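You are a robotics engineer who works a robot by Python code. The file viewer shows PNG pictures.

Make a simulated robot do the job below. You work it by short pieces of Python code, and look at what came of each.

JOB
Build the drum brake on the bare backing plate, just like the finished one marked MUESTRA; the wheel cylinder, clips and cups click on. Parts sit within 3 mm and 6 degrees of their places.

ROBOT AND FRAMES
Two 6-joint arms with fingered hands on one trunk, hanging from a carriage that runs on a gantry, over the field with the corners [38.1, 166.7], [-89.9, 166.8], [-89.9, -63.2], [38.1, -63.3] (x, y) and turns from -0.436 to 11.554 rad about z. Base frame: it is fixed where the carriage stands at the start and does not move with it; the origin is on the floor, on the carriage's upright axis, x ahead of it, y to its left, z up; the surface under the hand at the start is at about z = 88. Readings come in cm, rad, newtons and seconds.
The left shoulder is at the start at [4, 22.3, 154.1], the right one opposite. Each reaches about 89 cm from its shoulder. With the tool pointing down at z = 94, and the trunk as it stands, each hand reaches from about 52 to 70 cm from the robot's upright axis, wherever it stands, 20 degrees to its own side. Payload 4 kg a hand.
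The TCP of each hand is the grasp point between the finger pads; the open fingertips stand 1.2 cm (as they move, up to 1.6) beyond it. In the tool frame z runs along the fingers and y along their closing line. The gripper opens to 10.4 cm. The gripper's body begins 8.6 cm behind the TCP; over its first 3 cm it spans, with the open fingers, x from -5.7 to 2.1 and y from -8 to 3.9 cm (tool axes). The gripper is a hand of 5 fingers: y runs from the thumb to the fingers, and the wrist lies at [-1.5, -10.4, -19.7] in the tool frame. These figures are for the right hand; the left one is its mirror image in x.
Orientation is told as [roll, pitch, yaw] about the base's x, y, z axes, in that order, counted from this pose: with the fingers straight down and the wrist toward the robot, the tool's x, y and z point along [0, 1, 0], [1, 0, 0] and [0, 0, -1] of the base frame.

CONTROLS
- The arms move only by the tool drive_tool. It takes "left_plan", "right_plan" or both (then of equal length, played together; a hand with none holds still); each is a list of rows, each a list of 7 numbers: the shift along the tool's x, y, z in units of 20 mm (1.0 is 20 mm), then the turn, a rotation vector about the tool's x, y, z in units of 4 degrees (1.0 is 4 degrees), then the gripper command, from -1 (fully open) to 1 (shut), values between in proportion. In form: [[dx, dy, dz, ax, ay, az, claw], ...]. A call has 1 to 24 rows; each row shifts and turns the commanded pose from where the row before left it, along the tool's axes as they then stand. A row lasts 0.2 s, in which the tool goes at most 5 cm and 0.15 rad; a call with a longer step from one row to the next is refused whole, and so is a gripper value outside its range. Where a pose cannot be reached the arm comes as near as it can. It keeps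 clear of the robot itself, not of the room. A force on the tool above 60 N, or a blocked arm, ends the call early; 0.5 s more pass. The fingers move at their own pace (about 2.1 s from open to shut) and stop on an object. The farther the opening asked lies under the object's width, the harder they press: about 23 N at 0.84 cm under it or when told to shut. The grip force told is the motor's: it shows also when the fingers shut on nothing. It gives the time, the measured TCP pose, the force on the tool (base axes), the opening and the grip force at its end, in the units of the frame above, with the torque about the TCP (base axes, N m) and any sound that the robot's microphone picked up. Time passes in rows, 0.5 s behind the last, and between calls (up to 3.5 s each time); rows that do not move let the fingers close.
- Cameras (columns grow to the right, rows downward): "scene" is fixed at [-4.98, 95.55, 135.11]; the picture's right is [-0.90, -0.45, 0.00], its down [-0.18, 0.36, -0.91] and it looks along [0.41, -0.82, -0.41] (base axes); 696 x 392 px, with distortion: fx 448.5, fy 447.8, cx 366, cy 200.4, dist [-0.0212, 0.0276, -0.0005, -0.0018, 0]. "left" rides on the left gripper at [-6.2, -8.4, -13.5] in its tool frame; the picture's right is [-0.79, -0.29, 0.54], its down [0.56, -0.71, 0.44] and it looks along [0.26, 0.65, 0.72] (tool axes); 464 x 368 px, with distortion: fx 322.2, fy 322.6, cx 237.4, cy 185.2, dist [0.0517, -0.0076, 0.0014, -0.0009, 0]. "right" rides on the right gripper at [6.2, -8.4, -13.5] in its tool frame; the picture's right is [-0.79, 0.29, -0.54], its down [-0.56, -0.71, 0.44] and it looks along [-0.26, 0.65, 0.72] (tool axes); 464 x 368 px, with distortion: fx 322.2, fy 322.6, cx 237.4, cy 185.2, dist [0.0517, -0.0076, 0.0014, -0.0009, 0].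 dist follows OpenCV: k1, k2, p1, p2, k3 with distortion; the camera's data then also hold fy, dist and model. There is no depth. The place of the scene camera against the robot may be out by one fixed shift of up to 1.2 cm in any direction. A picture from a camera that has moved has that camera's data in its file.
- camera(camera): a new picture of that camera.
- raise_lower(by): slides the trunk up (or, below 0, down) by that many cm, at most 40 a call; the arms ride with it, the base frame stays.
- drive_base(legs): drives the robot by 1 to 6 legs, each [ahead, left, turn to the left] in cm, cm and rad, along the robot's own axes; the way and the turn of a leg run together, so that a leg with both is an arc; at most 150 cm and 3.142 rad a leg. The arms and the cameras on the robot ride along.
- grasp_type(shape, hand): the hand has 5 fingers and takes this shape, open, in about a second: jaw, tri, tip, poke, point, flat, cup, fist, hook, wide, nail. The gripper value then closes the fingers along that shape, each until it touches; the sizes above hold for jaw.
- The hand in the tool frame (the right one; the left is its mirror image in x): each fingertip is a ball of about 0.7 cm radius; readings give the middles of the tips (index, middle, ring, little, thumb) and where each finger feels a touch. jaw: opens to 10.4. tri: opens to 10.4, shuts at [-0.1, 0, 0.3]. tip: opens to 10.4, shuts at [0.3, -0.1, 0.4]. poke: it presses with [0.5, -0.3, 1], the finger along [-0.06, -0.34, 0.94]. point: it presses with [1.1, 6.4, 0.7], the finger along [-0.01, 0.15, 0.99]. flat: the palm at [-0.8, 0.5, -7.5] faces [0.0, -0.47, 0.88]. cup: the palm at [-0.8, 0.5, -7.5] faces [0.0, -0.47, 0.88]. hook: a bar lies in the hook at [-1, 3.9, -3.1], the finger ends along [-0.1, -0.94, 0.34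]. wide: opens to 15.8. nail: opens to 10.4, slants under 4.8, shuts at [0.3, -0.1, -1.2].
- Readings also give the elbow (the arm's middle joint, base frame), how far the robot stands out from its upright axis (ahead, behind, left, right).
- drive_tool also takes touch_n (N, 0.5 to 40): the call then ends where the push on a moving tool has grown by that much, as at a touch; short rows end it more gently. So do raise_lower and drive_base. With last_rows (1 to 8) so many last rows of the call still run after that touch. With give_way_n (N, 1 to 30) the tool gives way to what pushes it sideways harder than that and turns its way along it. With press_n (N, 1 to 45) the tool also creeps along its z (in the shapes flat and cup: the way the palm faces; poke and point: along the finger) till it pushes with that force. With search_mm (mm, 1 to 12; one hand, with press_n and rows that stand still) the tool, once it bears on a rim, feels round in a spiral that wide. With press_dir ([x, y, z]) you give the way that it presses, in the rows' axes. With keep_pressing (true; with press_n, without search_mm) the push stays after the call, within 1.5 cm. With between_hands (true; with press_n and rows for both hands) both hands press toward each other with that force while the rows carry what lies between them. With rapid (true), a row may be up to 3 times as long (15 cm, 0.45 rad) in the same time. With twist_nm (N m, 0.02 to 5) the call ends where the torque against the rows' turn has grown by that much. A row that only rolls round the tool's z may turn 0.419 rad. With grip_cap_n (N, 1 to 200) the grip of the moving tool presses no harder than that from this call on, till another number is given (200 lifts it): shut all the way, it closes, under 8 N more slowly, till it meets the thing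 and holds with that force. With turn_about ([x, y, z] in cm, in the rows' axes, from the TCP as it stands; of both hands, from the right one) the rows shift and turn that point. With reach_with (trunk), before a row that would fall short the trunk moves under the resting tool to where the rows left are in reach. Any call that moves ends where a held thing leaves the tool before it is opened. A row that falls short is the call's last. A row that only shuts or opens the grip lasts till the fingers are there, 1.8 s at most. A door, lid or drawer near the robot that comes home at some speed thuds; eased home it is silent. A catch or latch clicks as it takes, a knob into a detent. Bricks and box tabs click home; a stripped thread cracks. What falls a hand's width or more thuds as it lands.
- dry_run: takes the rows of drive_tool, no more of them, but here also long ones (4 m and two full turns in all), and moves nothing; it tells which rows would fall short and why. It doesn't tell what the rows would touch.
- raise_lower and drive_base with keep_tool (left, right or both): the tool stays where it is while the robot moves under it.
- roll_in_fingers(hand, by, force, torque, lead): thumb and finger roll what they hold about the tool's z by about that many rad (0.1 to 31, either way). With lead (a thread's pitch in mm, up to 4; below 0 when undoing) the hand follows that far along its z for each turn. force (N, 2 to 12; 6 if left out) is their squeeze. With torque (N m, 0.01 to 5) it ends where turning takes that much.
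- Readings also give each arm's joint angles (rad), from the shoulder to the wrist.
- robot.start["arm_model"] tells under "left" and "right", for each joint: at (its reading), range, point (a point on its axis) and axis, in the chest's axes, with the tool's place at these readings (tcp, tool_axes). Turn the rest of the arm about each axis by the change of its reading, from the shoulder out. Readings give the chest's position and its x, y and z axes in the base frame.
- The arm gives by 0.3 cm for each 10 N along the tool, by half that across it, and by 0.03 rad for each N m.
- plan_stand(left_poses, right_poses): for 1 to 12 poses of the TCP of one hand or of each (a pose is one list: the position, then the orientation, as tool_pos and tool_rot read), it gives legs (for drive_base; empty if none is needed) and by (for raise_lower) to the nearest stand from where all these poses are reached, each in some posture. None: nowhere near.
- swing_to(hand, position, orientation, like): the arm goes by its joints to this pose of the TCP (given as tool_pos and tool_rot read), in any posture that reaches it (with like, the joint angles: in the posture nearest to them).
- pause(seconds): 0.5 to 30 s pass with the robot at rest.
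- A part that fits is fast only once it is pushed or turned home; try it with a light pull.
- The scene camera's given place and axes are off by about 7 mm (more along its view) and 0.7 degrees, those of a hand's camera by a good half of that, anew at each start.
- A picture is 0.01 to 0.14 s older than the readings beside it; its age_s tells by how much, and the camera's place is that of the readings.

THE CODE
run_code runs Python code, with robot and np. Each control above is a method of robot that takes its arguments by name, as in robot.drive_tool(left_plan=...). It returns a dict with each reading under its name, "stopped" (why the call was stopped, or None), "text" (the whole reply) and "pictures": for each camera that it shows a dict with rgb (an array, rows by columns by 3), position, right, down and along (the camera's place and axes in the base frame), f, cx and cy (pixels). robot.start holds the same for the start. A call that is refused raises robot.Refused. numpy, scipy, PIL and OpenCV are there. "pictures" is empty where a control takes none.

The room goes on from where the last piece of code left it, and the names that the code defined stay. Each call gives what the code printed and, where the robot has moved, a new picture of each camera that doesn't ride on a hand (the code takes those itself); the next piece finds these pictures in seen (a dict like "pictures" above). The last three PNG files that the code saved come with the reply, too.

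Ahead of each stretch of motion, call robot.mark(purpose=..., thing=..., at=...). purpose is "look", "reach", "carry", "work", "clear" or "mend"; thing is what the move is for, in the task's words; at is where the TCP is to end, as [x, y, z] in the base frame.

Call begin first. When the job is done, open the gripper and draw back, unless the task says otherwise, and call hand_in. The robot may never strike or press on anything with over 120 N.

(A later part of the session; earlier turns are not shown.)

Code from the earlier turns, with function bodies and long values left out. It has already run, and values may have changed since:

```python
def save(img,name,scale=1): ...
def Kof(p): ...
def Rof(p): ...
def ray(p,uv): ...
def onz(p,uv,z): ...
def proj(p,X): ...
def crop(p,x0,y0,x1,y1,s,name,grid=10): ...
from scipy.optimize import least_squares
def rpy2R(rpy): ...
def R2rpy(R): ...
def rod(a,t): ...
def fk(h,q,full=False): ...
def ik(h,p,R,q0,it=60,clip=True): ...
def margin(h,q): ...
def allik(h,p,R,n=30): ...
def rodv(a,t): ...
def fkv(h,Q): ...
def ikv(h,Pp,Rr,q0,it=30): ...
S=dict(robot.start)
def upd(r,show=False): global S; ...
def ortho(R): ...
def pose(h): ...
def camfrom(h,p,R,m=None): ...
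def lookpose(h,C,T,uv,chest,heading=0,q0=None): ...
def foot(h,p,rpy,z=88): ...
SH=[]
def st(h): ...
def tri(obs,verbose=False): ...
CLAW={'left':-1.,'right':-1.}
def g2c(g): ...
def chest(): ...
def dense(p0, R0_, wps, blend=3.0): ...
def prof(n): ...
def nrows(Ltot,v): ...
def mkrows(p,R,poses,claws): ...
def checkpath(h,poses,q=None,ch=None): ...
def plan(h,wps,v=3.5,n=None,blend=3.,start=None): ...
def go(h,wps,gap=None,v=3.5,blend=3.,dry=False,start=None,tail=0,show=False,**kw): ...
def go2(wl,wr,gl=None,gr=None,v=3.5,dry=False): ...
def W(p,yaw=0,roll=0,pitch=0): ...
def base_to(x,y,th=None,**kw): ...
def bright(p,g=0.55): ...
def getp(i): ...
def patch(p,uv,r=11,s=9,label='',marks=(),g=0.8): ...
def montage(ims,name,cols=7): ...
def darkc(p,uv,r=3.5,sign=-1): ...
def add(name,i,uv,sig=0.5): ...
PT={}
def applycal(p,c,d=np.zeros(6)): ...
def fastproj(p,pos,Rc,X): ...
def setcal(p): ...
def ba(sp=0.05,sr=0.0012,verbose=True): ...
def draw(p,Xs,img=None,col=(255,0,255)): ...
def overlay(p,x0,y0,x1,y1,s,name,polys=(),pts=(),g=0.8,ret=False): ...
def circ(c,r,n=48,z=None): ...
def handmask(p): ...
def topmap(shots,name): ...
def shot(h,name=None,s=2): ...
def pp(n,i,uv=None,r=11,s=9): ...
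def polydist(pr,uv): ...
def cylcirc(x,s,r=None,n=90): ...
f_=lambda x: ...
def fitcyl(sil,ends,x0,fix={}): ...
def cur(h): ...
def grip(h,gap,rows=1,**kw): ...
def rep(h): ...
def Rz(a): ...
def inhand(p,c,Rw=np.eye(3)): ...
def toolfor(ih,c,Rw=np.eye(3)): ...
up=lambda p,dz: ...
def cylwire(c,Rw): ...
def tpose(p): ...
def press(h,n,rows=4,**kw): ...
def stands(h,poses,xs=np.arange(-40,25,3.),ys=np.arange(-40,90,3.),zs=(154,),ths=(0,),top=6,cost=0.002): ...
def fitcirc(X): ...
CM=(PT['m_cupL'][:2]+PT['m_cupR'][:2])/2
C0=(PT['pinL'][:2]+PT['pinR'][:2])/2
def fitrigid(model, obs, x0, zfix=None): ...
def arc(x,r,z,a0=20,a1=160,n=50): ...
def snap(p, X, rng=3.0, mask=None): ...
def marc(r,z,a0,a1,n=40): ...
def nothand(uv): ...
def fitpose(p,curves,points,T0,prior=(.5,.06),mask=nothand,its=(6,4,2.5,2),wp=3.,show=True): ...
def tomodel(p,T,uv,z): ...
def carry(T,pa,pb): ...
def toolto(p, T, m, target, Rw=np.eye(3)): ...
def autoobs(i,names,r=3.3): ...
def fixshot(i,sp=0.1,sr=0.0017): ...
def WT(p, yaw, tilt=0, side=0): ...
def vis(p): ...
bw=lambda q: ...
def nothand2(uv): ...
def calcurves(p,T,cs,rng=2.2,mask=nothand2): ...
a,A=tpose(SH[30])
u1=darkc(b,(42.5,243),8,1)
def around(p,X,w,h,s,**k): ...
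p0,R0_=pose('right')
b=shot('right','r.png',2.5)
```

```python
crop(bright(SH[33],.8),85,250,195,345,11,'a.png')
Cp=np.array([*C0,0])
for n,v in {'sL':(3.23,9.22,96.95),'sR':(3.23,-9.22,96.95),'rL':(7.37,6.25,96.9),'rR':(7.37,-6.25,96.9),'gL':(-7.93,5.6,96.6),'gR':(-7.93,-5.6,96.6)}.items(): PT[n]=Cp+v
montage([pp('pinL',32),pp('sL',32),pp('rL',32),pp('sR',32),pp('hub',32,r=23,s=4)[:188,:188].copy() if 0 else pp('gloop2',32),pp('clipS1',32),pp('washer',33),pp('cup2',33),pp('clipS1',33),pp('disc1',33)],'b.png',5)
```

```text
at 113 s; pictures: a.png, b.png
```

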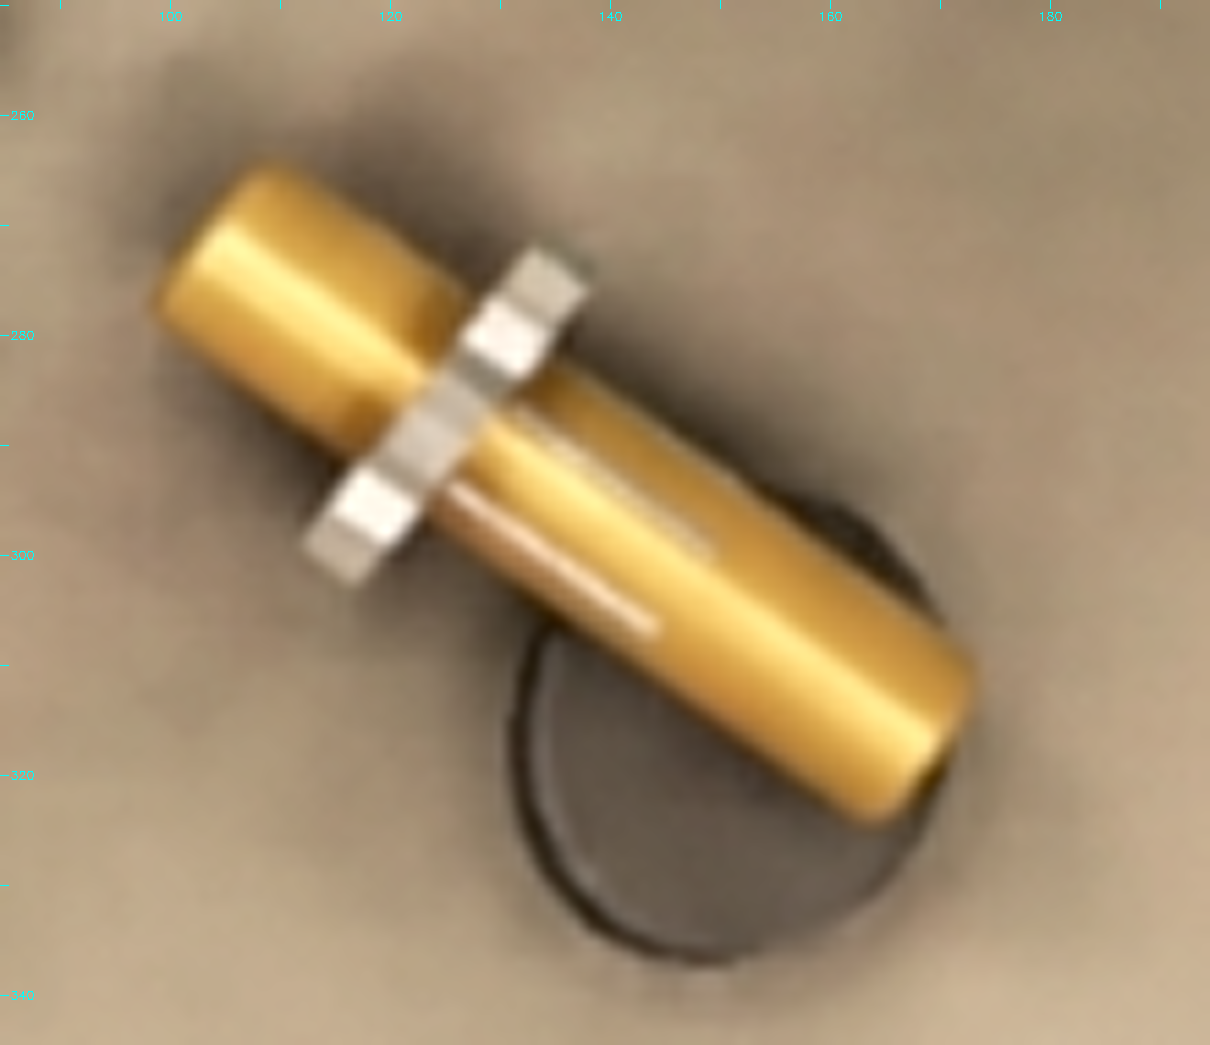

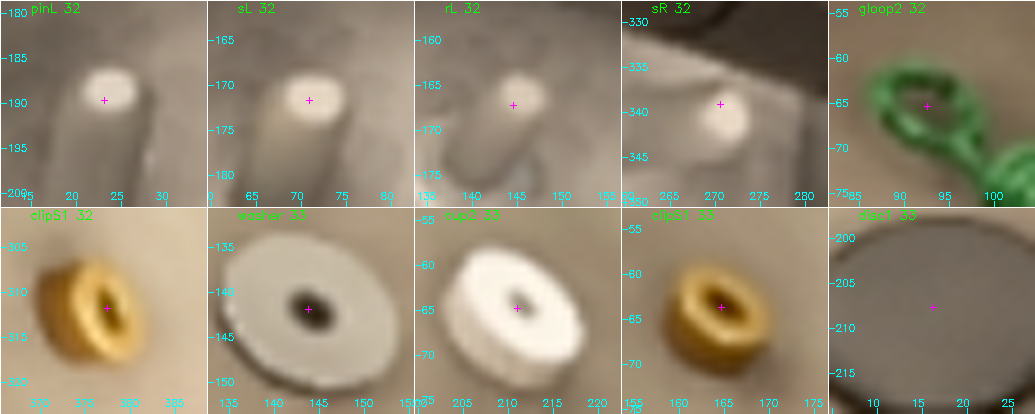

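```python
for n,i,uv,sg in [('pinL',32,(23.7,188.5),.4),('sL',32,(71.8,171.4),.4),('rL',32,(145.5,166.2),.4),('sR',32,(271.3,340.8),.5),('gloop2',32,(92.2,65.0),.6),('clipS1',32,(377.7,312.0),.4),('washer',33,(144.1,142.2),.3),('cup2',33,(211.5,64.4),.3),('clipS1',33,(164.8,63.3),.3)]: add(n,i,uv,sg)
ba(sp=0.1,sr=0.0017,verbose=['pin'])
def fitrod(sil,ends,x0):
    def un(x): return x[:3],np.array([np.cos(x[3])*np.cos(x[4]),np.sin(x[3])*np.cos(x[4]),np.sin(x[4])]),x[5],x[6]
    def f(x):
        c,a,r,hl=un(x); out=[]
        for i,uvs in sil.items():
            p=getp(i); k=p['f']/np.linalg.norm(c-p['position'])
            for d in ray(p,uvs):
                n=np.cross(d,a); n/=np.linalg.norm(n); out.append(k*(abs((c-p['position'])@n)-r))
        for (i,sg),uv in ends.items(): out+=list(proj(getp(i),c+sg*hl*a)-uv)
        return np.array(out)
    s=least_squares(f,x0,loss='soft_l1'); x=s.x
    print('c',x[:3].round(2),'az,tilt',np.degrees(x[3:5]).round(1),'r',x[5].round(2),'hl',x[6].round(2),'res',s.fun.round(1)); return un(x)
ad=fitrod({33:[(111,264.5),(127,276),(140,285),(172,308),(99,279),(115,290.5),(134,305.5),(162,324)],31:[(313.5,53),(311.5,62),(305,79),(323.7,54),(321,64),(315,84)],4:[(217,349),(217,361.5),(266,356)]},
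 {(33,1):(103.8,271),(33,-1):(168,317),(31,1):(309.8,82.3),(30,1):(288.6,102.6),(29,1):(270.7,121.7),(4,1):(216,355.3),(31,-1):(318.7,53)},[18,-35,89.6,1.57,0,.75,3.3])
am=fitrod({0:[(357,273.5),(378,260),(388,251),(421,229),(368,288),(383,278),(396,269),(434,243.5)],9:[(202.5,73),(196.5,105),(211,73.5),(205,109)],5:[(281,316),(266,338),(293.5,329),(273,356)]},{(0,1):(361.3,281),(0,-1):(428.5,235.5),(9,1):(200.5,108),('S',1):(270.5,263.5)},[38,41.75,95.2,1.57,0,.75,3.3])
print(am[0]-[*CM,0])
# cradle corners
print([(onz(SH[8],u,95.2)-Cp).round(2) for u in [(113,158),(136,164),(106.5,209),(133,214.5)]])
```

```text
cost 38.4 n 216
left [0.02 0.18 0.14] [0.12 0.05 0.14] +- [0.15 0.15 0.12] [0.16 0.17 0.13]
right [ 0.1   0.   -0.43] [0.06 0.22 0.29] +- [0.11 0.08 0.11] [0.07 0.08 0.07]
scene [ 0.37 -0.46 -0.96] [-0.18  0.26 -0.07] +- [0.19 0.24 0.17] [0.11 0.1  0.13]
pinR [23.06 -0.86 98.19] +- [0.05 0.05 0.16] {1: [-0.1, 0.3], 6: [0.3, 0.1], 'S': [0.5, 0.3], 10: [-0.1, -0.2], 25: [-0.0, 0.1]}
pinL [23.04 18.46 98.19] +- [0.06 0.06 0.17] {8: [0.1, 0.2], 'S': [0.1, 0.1], 16: [0.2, -0.2], 21: [0.0, 0.1], 32: [-0.1, 0.1]}
{33: ([0.02, 0.03, -0.05], [-0.01, 0.04, -0.02]), 4: ([0.01, 0.02, 0.07], [-0.01, -0.0, 0.04]), 5: ([-0.02, 0.02, -0.0], [0.01, 0.01, -0.02]), 6: ([-0.02, -0.07, 0.03], [-0.01, -0.01, 0.03]), 8: ([-0.13, 0.02, -0.09], [0.03, 0.03, -0.05]), 9: ([-0.01, -0.06, -0.07], [-0.02, 0.02, 0.02])}
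c [ 18.18 -34.94  89.58] az,tilt [91.5 -4.3] r 0.71 hl 3.33 res [ 0.1 -0.   0.2  0.2 -0.3 -0.1  0.9  0.  -0.1 -0.8  0.1 -0.2  0.  -0.2
 -1.  -0.2  1.1 -0.1  0.   0.2 -0.2  0.1 -0.1  0.4  0.2  0.3  0.5  0.4
 -0.8  0.   0.2]
c [37.47 41.76 95.44] az,tilt [90.  -1.1] r 0.72 hl 3.36 res [ 0.1 -0.8  0.5 -0.1 -0.2 -0.  -0.1  0.1 -0.2 -0.1 -0.4 -0.1  1.3 -0.2
  0.   0.6  0.5  0.3 -0.1 -0.2  0.   0.4 -0.8 -0.9]
[-1.05184434e+01  4.83462545e-03  9.54384626e+01]
[array([-11.43,   2.53,  95.2 ]), array([-9.43,  2.52, 95.2 ]), array([-11.4 ,  -2.46,  95.2 ]), array([-9.3 , -2.54, 95.2 ])]
at 113 s; pictures: none, as the robot has not moved
```

```python
TIPMID=np.array([0.33,-0.07,0.35])
def pinchpose(c,az,w,mid=TIPMID,dx=0.65,tilt=0):
    # ball centres straddle c along azimuth az (thumb -> index), thing w wide
    sk=np.arcsin(dx/(w+1.2)); R=WT([0,0,0],az-sk,tilt)[1]
    return np.array(c,float)-R@mid,R
gp=ad[0]-0.35*ad[1]+[0,0,.02]
pg,Rg=pinchpose(gp,np.radians(1.5),1.42); print(pg,R2rpy(Rg))
go('right',[(up(pg,4),Rg),(pg,Rg)],start=tpose(SH[33]),v=3); rep('right')
b=shot('right')
r=grip('right',0,grip_cap_n=10); rep('right')
b=shot('right','r.png',2.5); print(b['tp'],S['right_fingertips'])
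```

```text
[ 18.18353757 -35.62162936  89.97595789] [ 0.          0.         -0.22452983]
right pos [18.17, -35.65, 89.87] rot [0.0, 0.002, -0.23] F [-0.4, -0.1, 0.3] T [0.0, -0.02, -0.02] gap 3.25 grip 0.1 t 115.0
{"right joints allow a turn about the tool's z of": [2.793, -3.142]}
shot 34 right
right pos [18.17, -35.67, 89.89] rot [-0.001, 0.002, -0.23] F [0.0, -0.4, -0.1] T [-0.02, -0.01, 0.01] gap 1.32 grip 9.6 t 116.9
{'left_mean force': [-0.11, 0.0, 0.03], 'right_mean force': [0.01, 0.09, 0.15], 'right_touch': [[0.5, 0.64, 0.33], None, None, None, [0.03, -0.65, 0.23]], "right joints allow a turn about the tool's z of": [2.793, -3.142]}
shot 35 right
[ 18.13474544 -35.63915744  89.915297  ] [[0.62, 1.12, 0.29], [-0.99, -0.46, -5.31], [-2.65, -0.7, -6.07], [-4.2, -0.94, -6.59], [-0.07, -1.18, 0.19]]
at 117 s; pictures: scene, r.png
```

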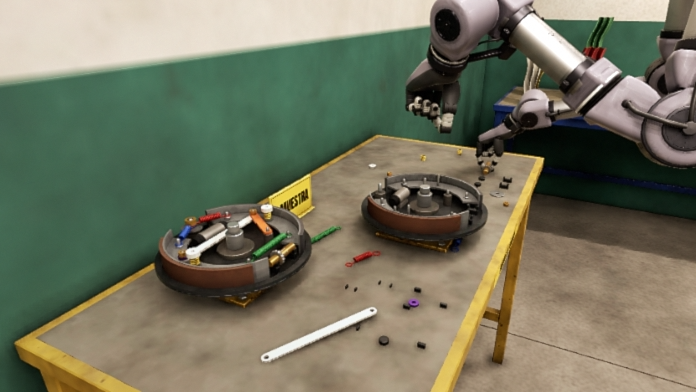

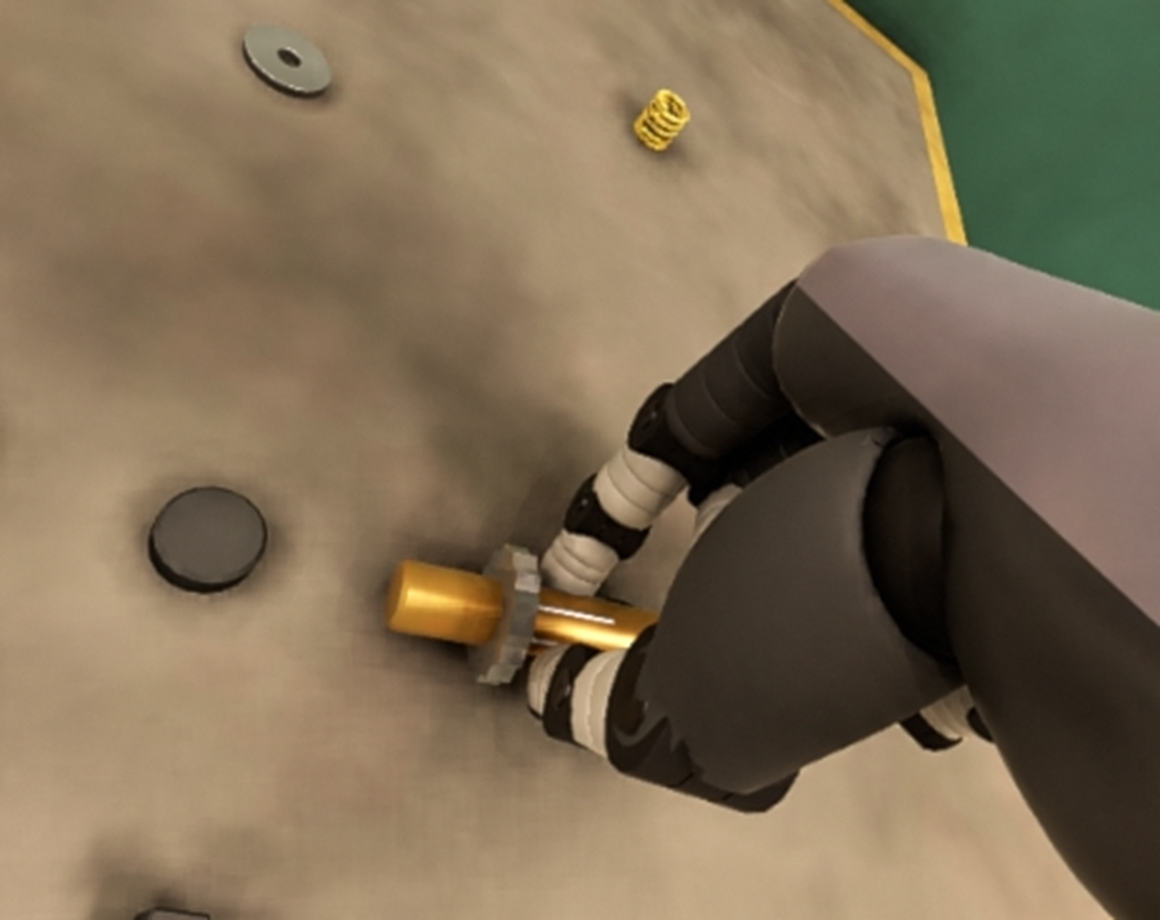

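```python
robot.mark(purpose='carry',thing='adjuster',at=[12.55,8.1,95.8])
def frame(a):
    a=a/np.linalg.norm(a); y=np.cross([0,0,1.],a); y/=np.linalg.norm(y); return np.c_[a,y,np.cross(a,y)]
autoobs(34,['washer'],6); fixshot(34)
Ta=(ad[0],frame(ad[1]))
pT,RT=toolto(SH[34],Ta,[0,0,0],[C0[0]-10.47,C0[1],95.4],Rz(np.pi/2)); print(pT,R2rpy(RT))
p0,R0_=pose('right')
go('right',[(up(p0,4),R0_),(up(p0,11),RT)],v=3); rep('right')
def carry_base(h,xy):
    d=np.array(xy[:2])-np.array(S[h+'_tool_pos'][:2]); c,_=chest(); return base_to(c[0]+d[0],c[1]+d[1])
carry_base('right',pT); rep('right')
b=shot('right','r.png',2.5)
def rodwire(T): 
    t=np.linspace(0,2*np.pi,40); return [np.c_[np.full(40,s),r*np.cos(t),r*np.sin(t)]@T[1].T+T[0] for s,r in ((3.33,.71),(1.4,1.45),(.9,1.45),(-3.33,.71))]
T=carry(Ta,SH[34],b)
montage([overlay(SH[34],140,200,290,330,6,'',rodwire(Ta),ret=True),overlay(b,140,200,290,330,6,'',rodwire(T),ret=True)],'a.png',2)
```

```text
washer [0.3 1.6]
DP [0.03 0.04 0.07] [ 0.01 -0.01  0.01] [-0.1 -0.2]
[12.5317356   8.13560001 95.73206114] [ 0.07164382  0.01993398 -0.25526256]
right pos [18.14, -35.71, 100.95] rot [0.077, 0.019, -0.255] F [-0.1, -0.7, -0.2] T [-0.03, 0.02, -0.03] gap 1.32 grip 10.4 t 118.5
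{'right_touch': [[0.53, 0.7, 0.29], None, None, None, [0.17, -0.72, 0.22]], "right joints allow a turn about the tool's z of": [1.92, -2.269]}
right pos [12.64, 8.14, 100.7] rot [0.077, 0.019, -0.255] F [-0.8, -0.2, -0.3] T [0.04, 0.0, 0.0] gap 1.32 grip 10.1 t 121.3
{'right_touch': [[0.51, 0.65, 0.25], None, None, None, [0.13, -0.73, 0.14]]}
shot 36 right
at 121 s; pictures: scene, r.png, a.png
```

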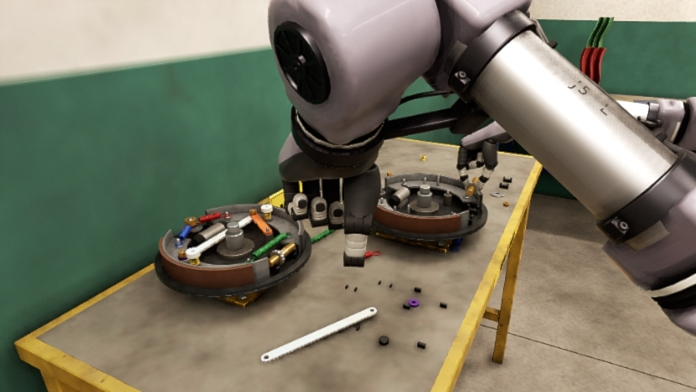

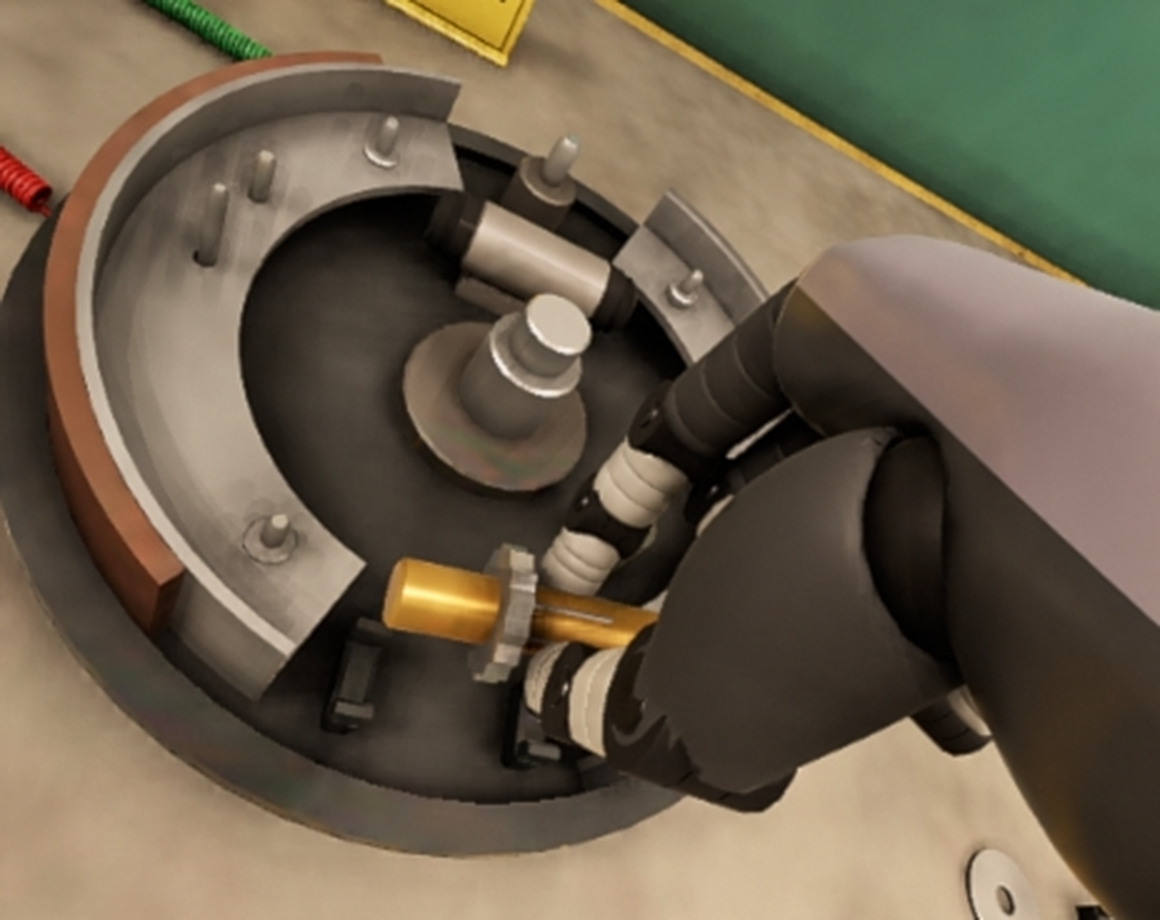

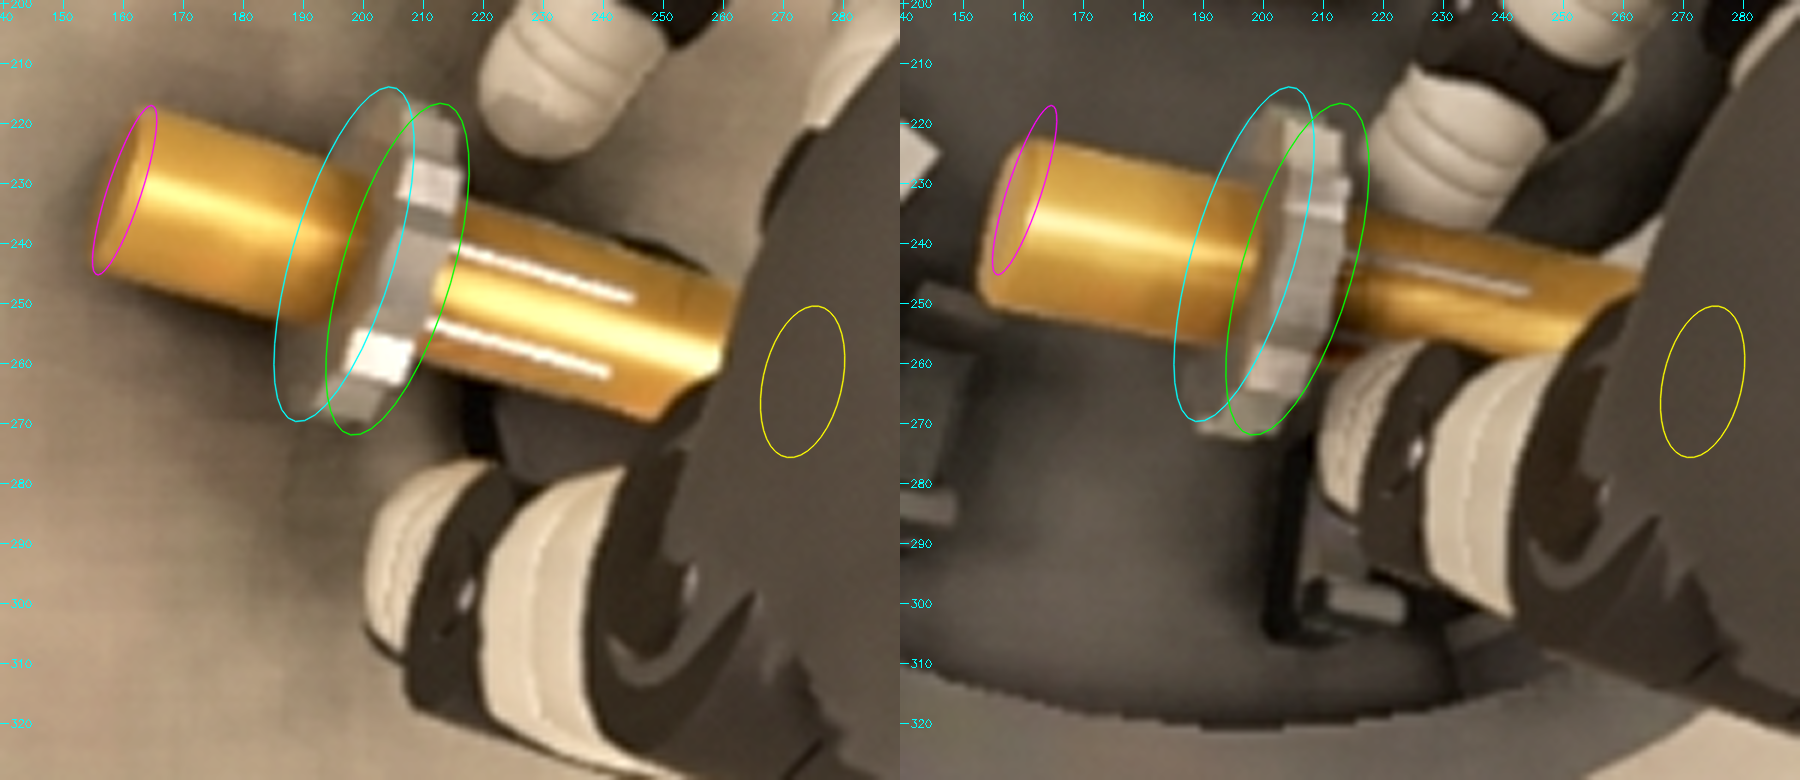

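```python
b=SH[36]
def snaptip(i,n,r=3.5):
    p=SH[i]; u=proj(p,PT[n]); c=darkc(p,u,r+1,1); c=darkc(p,c,r,1); return c
montage([pp(n,36) for n in ['pinL','sL','rL','rR','gL','anchor','hub','oval']],'a.png',8)
T0=carry(Ta,SH[34],b)
def rodinhand(p,T0,sil,endc,r=.71,hl=3.33):
    def un(x):
        c=T0[0]+x[:3]; a=Rz(x[3])@T0[1]@rod([0,1,0],x[4])@[1,0,0]; return c,a
    def f(x):
        c,a=un(x); k=p['f']/np.linalg.norm(c-p['position']); out=[]
        for d in ray(p,sil):
            n=np.cross(d,a); n/=np.linalg.norm(n); out.append(k*(abs((c-p['position'])@n)-r))
        return np.r_[out,proj(p,c+hl*a)-endc,x[:3]/[.3,.3,.05],x[3]/.2,x[4]/.015]
    s=least_squares(f,np.zeros(5)); print(s.x[:3].round(2),np.degrees(s.x[3:]).round(1),s.fun.round(1)); c,a=un(s.x); return c,frame(a)
T36=rodinhand(b,T0,[(162,222),(198,230.5),(216,235),(262,244.3),(155,250.5),(188,256.5),(212,260)],(157,236.3))
crop(bright(b,.45),115,235,235,320,10,'b.png')
crop(bright(SH[8],.5),90,145,150,235,10,'c.png')
```

```text
[-0.05  0.09 -0.01] [4.1 0.1] [-0.1 -0.6 -1.1 -0.1 -0.4 -0.4 -1.3  0.1 -0.3 -0.2  0.3 -0.2  0.4  0.1]
at 121 s; pictures: a.png, b.png, c.png
```

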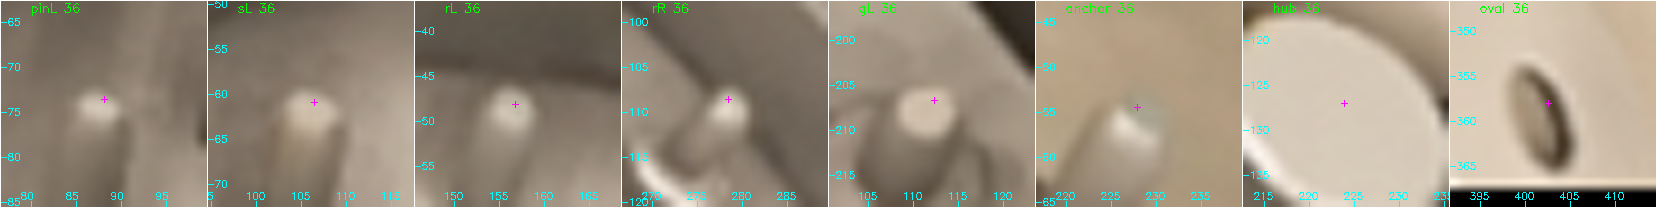

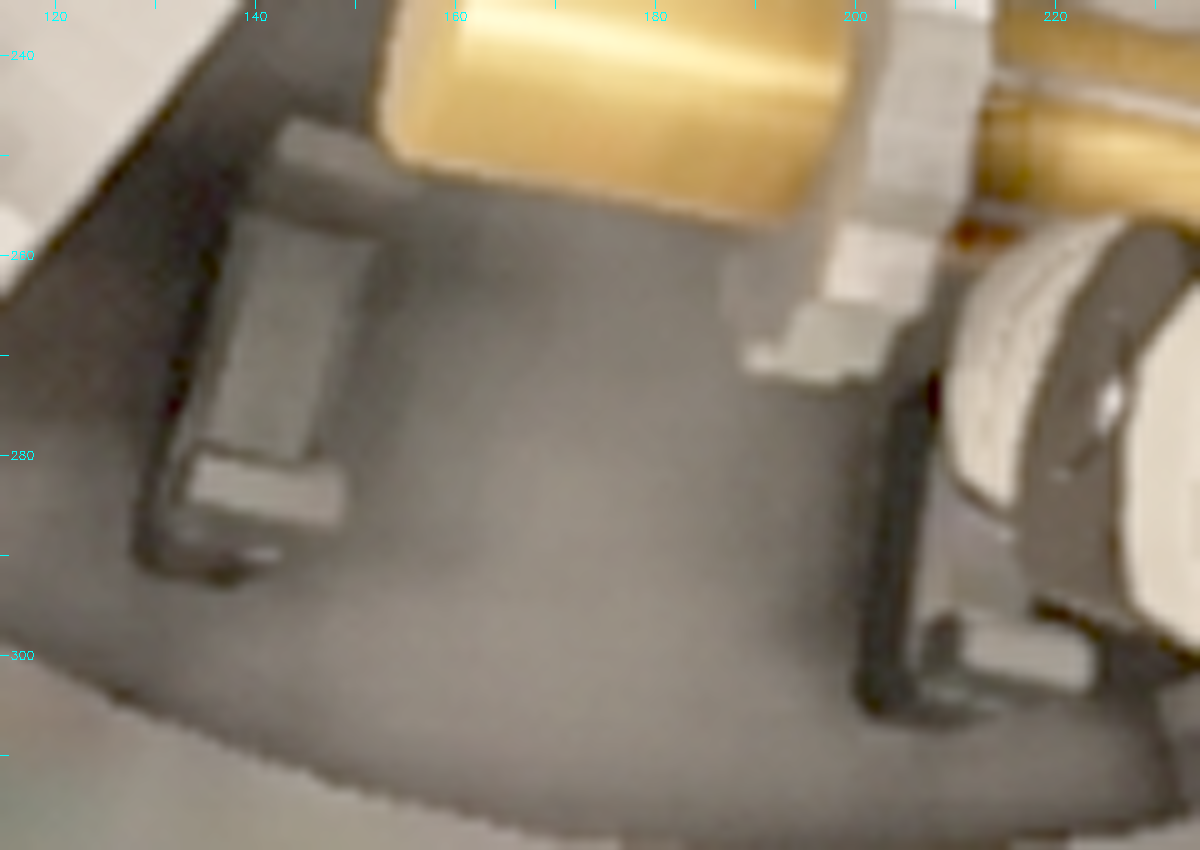

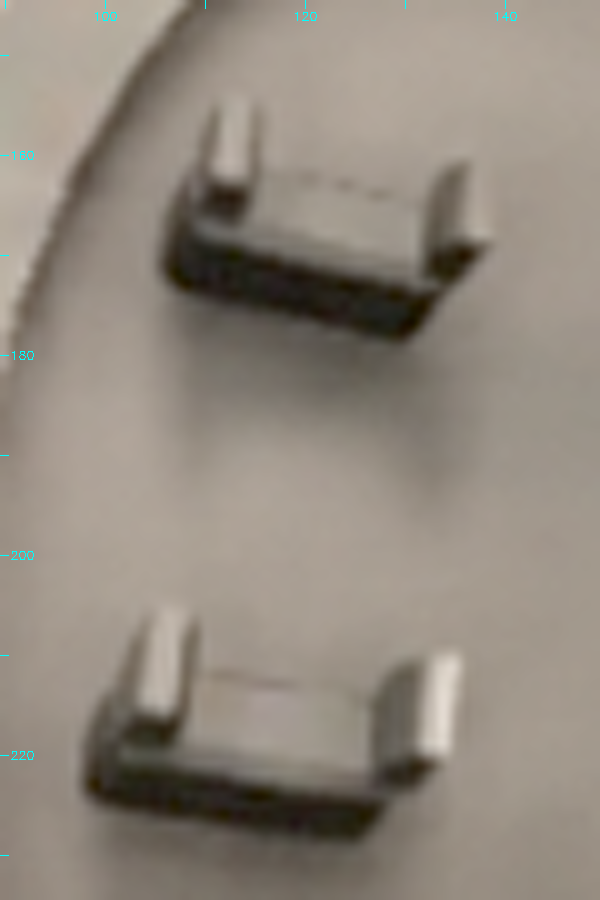

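```python
for n,i,uv,sg in [('pinL',36,(87.5,74.4),.4),('sL',36,(106.2,61.8),.4),('rL',36,(156.4,48.7),.4),('rR',36,(278.4,109.5),.4),('gL',36,(111.4,208.0),.4),('anchor',36,(227.7,55),.7),('hub',36,(223.5,128.7),.6),('earA',36,(141.3,283.6),.5),('earB',36,(149.5,250.5),.8),('earC',36,(217.3,299.7),.5),('earA',8,(112.7,158.8),.5),('earB',8,(136.5,165),.6),('earC',8,(105.6,210.5),.5)]: add(n,i,uv,sg)
ih=(tpose(b)[1].T@(T36[0]-tpose(b)[0]),tpose(b)[1].T@T36[1])
ba(sp=0.1,sr=0.0017,verbose=['ear','sL','rL','hub'])
a,A=tpose(b); T36=(a+A@ih[0],A@ih[1])
C0=(PT['pinL'][:2]+PT['pinR'][:2])/2; Cp=np.array([*C0,0]); print(C0,[(PT[n]-Cp).round(2) for n in ('earA','earB','earC')])
xa=(PT['earA'][0]+PT['earB'][0])/2
pT,RT=toolto(b,T36,[0,0,0],[(xa+C0[0]-10.5)/2,C0[1],95.4],Rz(np.pi/2)); print(pT,R2rpy(RT))
go('right',[(up(pT,2.0),RT)],start=(a,A),v=1.2)
r=go('right',[(up(pT,-.35),RT)],start=(up(pT,2.0),RT),v=0.4,touch_n=2); rep('right')
b=shot('right','r.png',2.5)
```

```text
cost 39.6 n 229
left [0.02 0.19 0.14] [0.12 0.05 0.15] +- [0.15 0.15 0.12] [0.16 0.17 0.13]
right [ 0.1  -0.01 -0.44] [0.05 0.22 0.27] +- [0.1  0.08 0.11] [0.07 0.08 0.07]
scene [ 0.38 -0.44 -0.97] [-0.18  0.25 -0.06] +- [0.18 0.24 0.17] [0.11 0.1  0.13]
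hub [23.05  8.76 98.63] +- [0.05 0.06 0.15] {6: [-0.2, -0.1], 'S': [0.0, -0.3], 25: [-0.3, 0.3], 36: [0.0, -0.3]}
sL [26.3  18.02 96.91] +- [0.09 0.06 0.19] {32: [-0.0, -0.1], 36: [0.0, 0.0]}
rL [30.59 15.07 96.76] +- [0.14 0.05 0.21] {32: [0.0, 0.1], 36: [-0.0, -0.0]}
earA [11.58 11.33 95.07] +- [0.06 0.06 0.18] {36: [0.0, -0.1], 8: [-0.1, -0.0]}
earB [13.69 11.33 95.07] +- [0.07 0.06 0.19] {36: [-0.0, 0.2], 8: [0.2, -0.0]}
earC [11.56  6.22 95.14] +- [0.06 0.06 0.17] {36: [0.0, -0.1], 8: [-0.1, -0.0]}
{36: ([0.08, -0.0, 0.01], [-0.01, -0.0, 0.01]), 4: ([0.0, 0.01, 0.07], [-0.01, -0.0, 0.04]), 5: ([-0.02, 0.02, -0.0], [0.01, 0.01, -0.02]), 6: ([-0.03, -0.08, 0.03], [-0.01, -0.01, 0.03]), 8: ([-0.15, 0.01, -0.08], [0.03, 0.03, -0.07]), 9: ([-0.02, -0.06, -0.07], [-0.02, 0.02, 0.01])}
[23.04599741  8.80999311] [array([-11.47,   2.52,  95.07]), array([-9.36,  2.52, 95.07]), array([-11.48,  -2.59,  95.14])]
[12.55942067  8.0505723  95.74149436] [ 0.07341556  0.01750589 -0.32624257]
right pos [12.58, 8.02, 95.36] rot [0.076, 0.024, -0.325] F [0.0, -0.5, -0.9] T [0.0, -0.01, 0.01] gap 1.32 grip 9.9 t 124.6
{'right_touch': [[0.43, 0.66, 0.24], None, None, None, [0.07, -0.7, 0.21]], "right joints allow a turn about the tool's z of": [2.618, -2.967]}
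shot 37 right
at 125 s; pictures: scene, r.png
```

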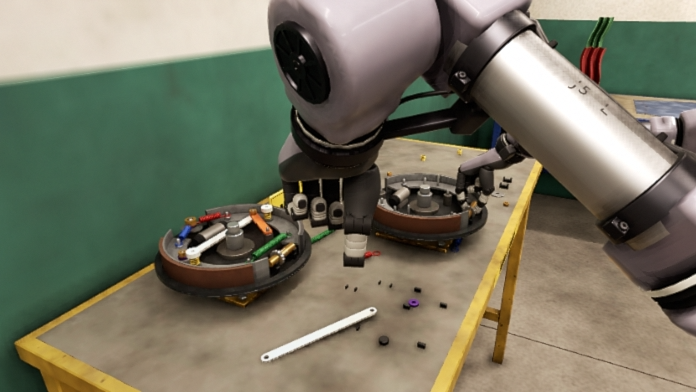

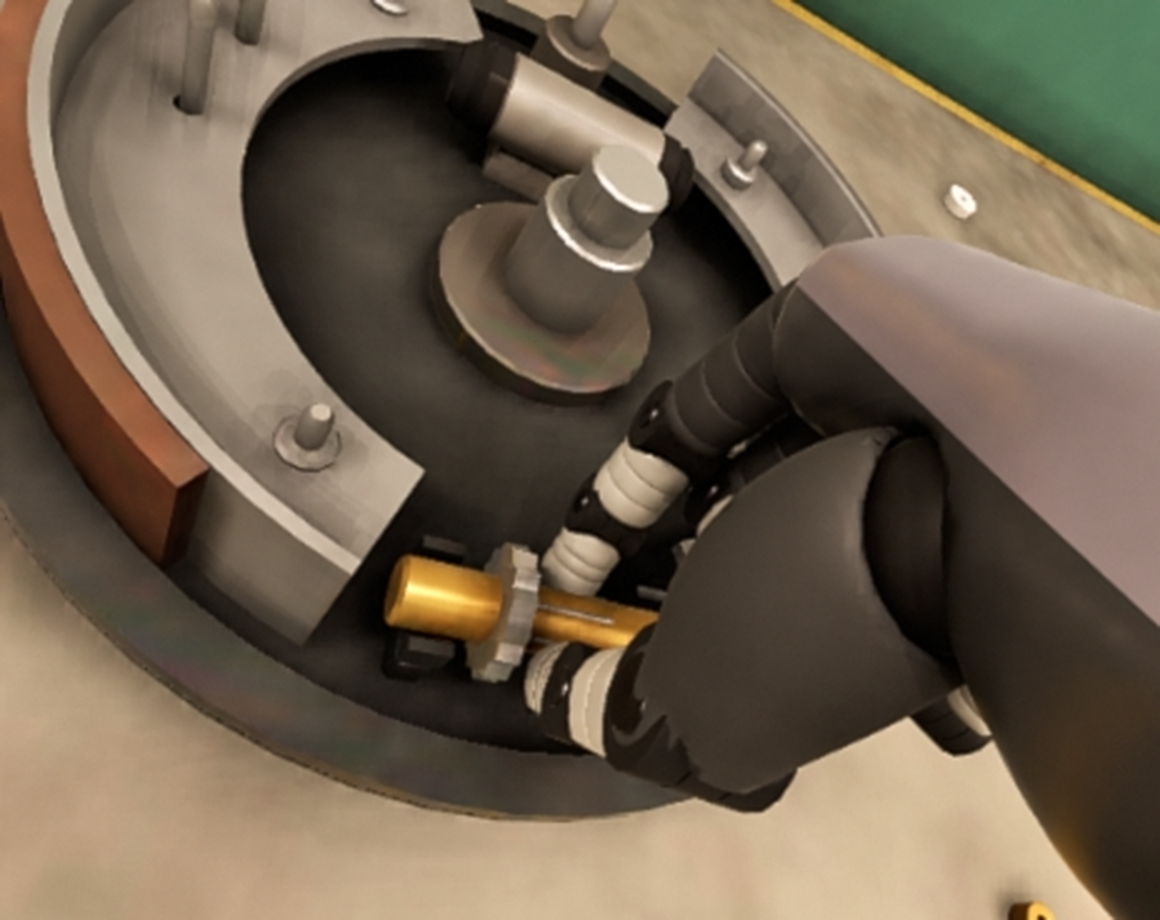

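```python
p0,R0_=pose('right')
r=go('right',[(up(p0,-.15),R0_)],v=0.1,touch_n=2,tail=1); rep('right')
robot.mark(purpose='clear',thing='adjuster',at=[12.6,8,101])
grip('right',2.6); rep('right')
b=shot('right','r0.png',2.5)
p0,R0_=pose('right')
go('right',[(up(p0,6.5),R0_)],v=2.5); rep('right')
b=shot('right','r.png',2.5)
Tt=(np.array([C0[0]-10.5,C0[1],95.25]),Rz(np.pi/2))
montage([around(SH[38],Tt[0],150,130,6,polys=rodwire(Tt)),around(b,Tt[0],150,130,6,polys=rodwire(Tt))],'a.png',2)
```

```text
STOPPED: stopped in row 3 (right hand): the force on the tool changed by as much as was asked; the commanded pose now lies on the row's line, as far along as the tool got
right pos [12.62, 7.98, 95.34] rot [0.076, 0.024, -0.325] F [-0.1, -0.7, 1.1] T [0.0, 0.02, 0.02] gap 1.36 grip 9.6 t 125.6
{'right_touch': [[0.51, 0.76, 0.36], None, None, None, [0.04, -0.69, 0.15]], "right joints allow a turn about the tool's z of": [2.618, -2.967], 'stopped in row 3 (right hand)': "the force on the tool changed by as much as was asked; the commanded pose now lies on the row's line, as far along as the tool got"}
right pos [12.63, 7.99, 95.32] rot [0.076, 0.024, -0.325] F [-0.4, 0.3, 0.5] T [0.0, 0.0, 0.0] gap 2.86 grip 0.0 t 127.1
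{'left_mean force': [0.06, -0.12, 0.05], 'right_mean force': [-0.11, -0.15, 0.51], "right joints allow a turn about the tool's z of": [2.618, -2.967]}
shot 38 right
right pos [12.51, 8.03, 101.84] rot [0.076, 0.024, -0.325] F [0.2, 0.3, -1.2] T [-0.01, 0.0, 0.01] gap 2.88 grip 0.0 t 128.4
{"right joints allow a turn about the tool's z of": [1.92, -2.443]}
shot 39 right
at 128 s; pictures: scene, r0.png, r.png, a.png
```

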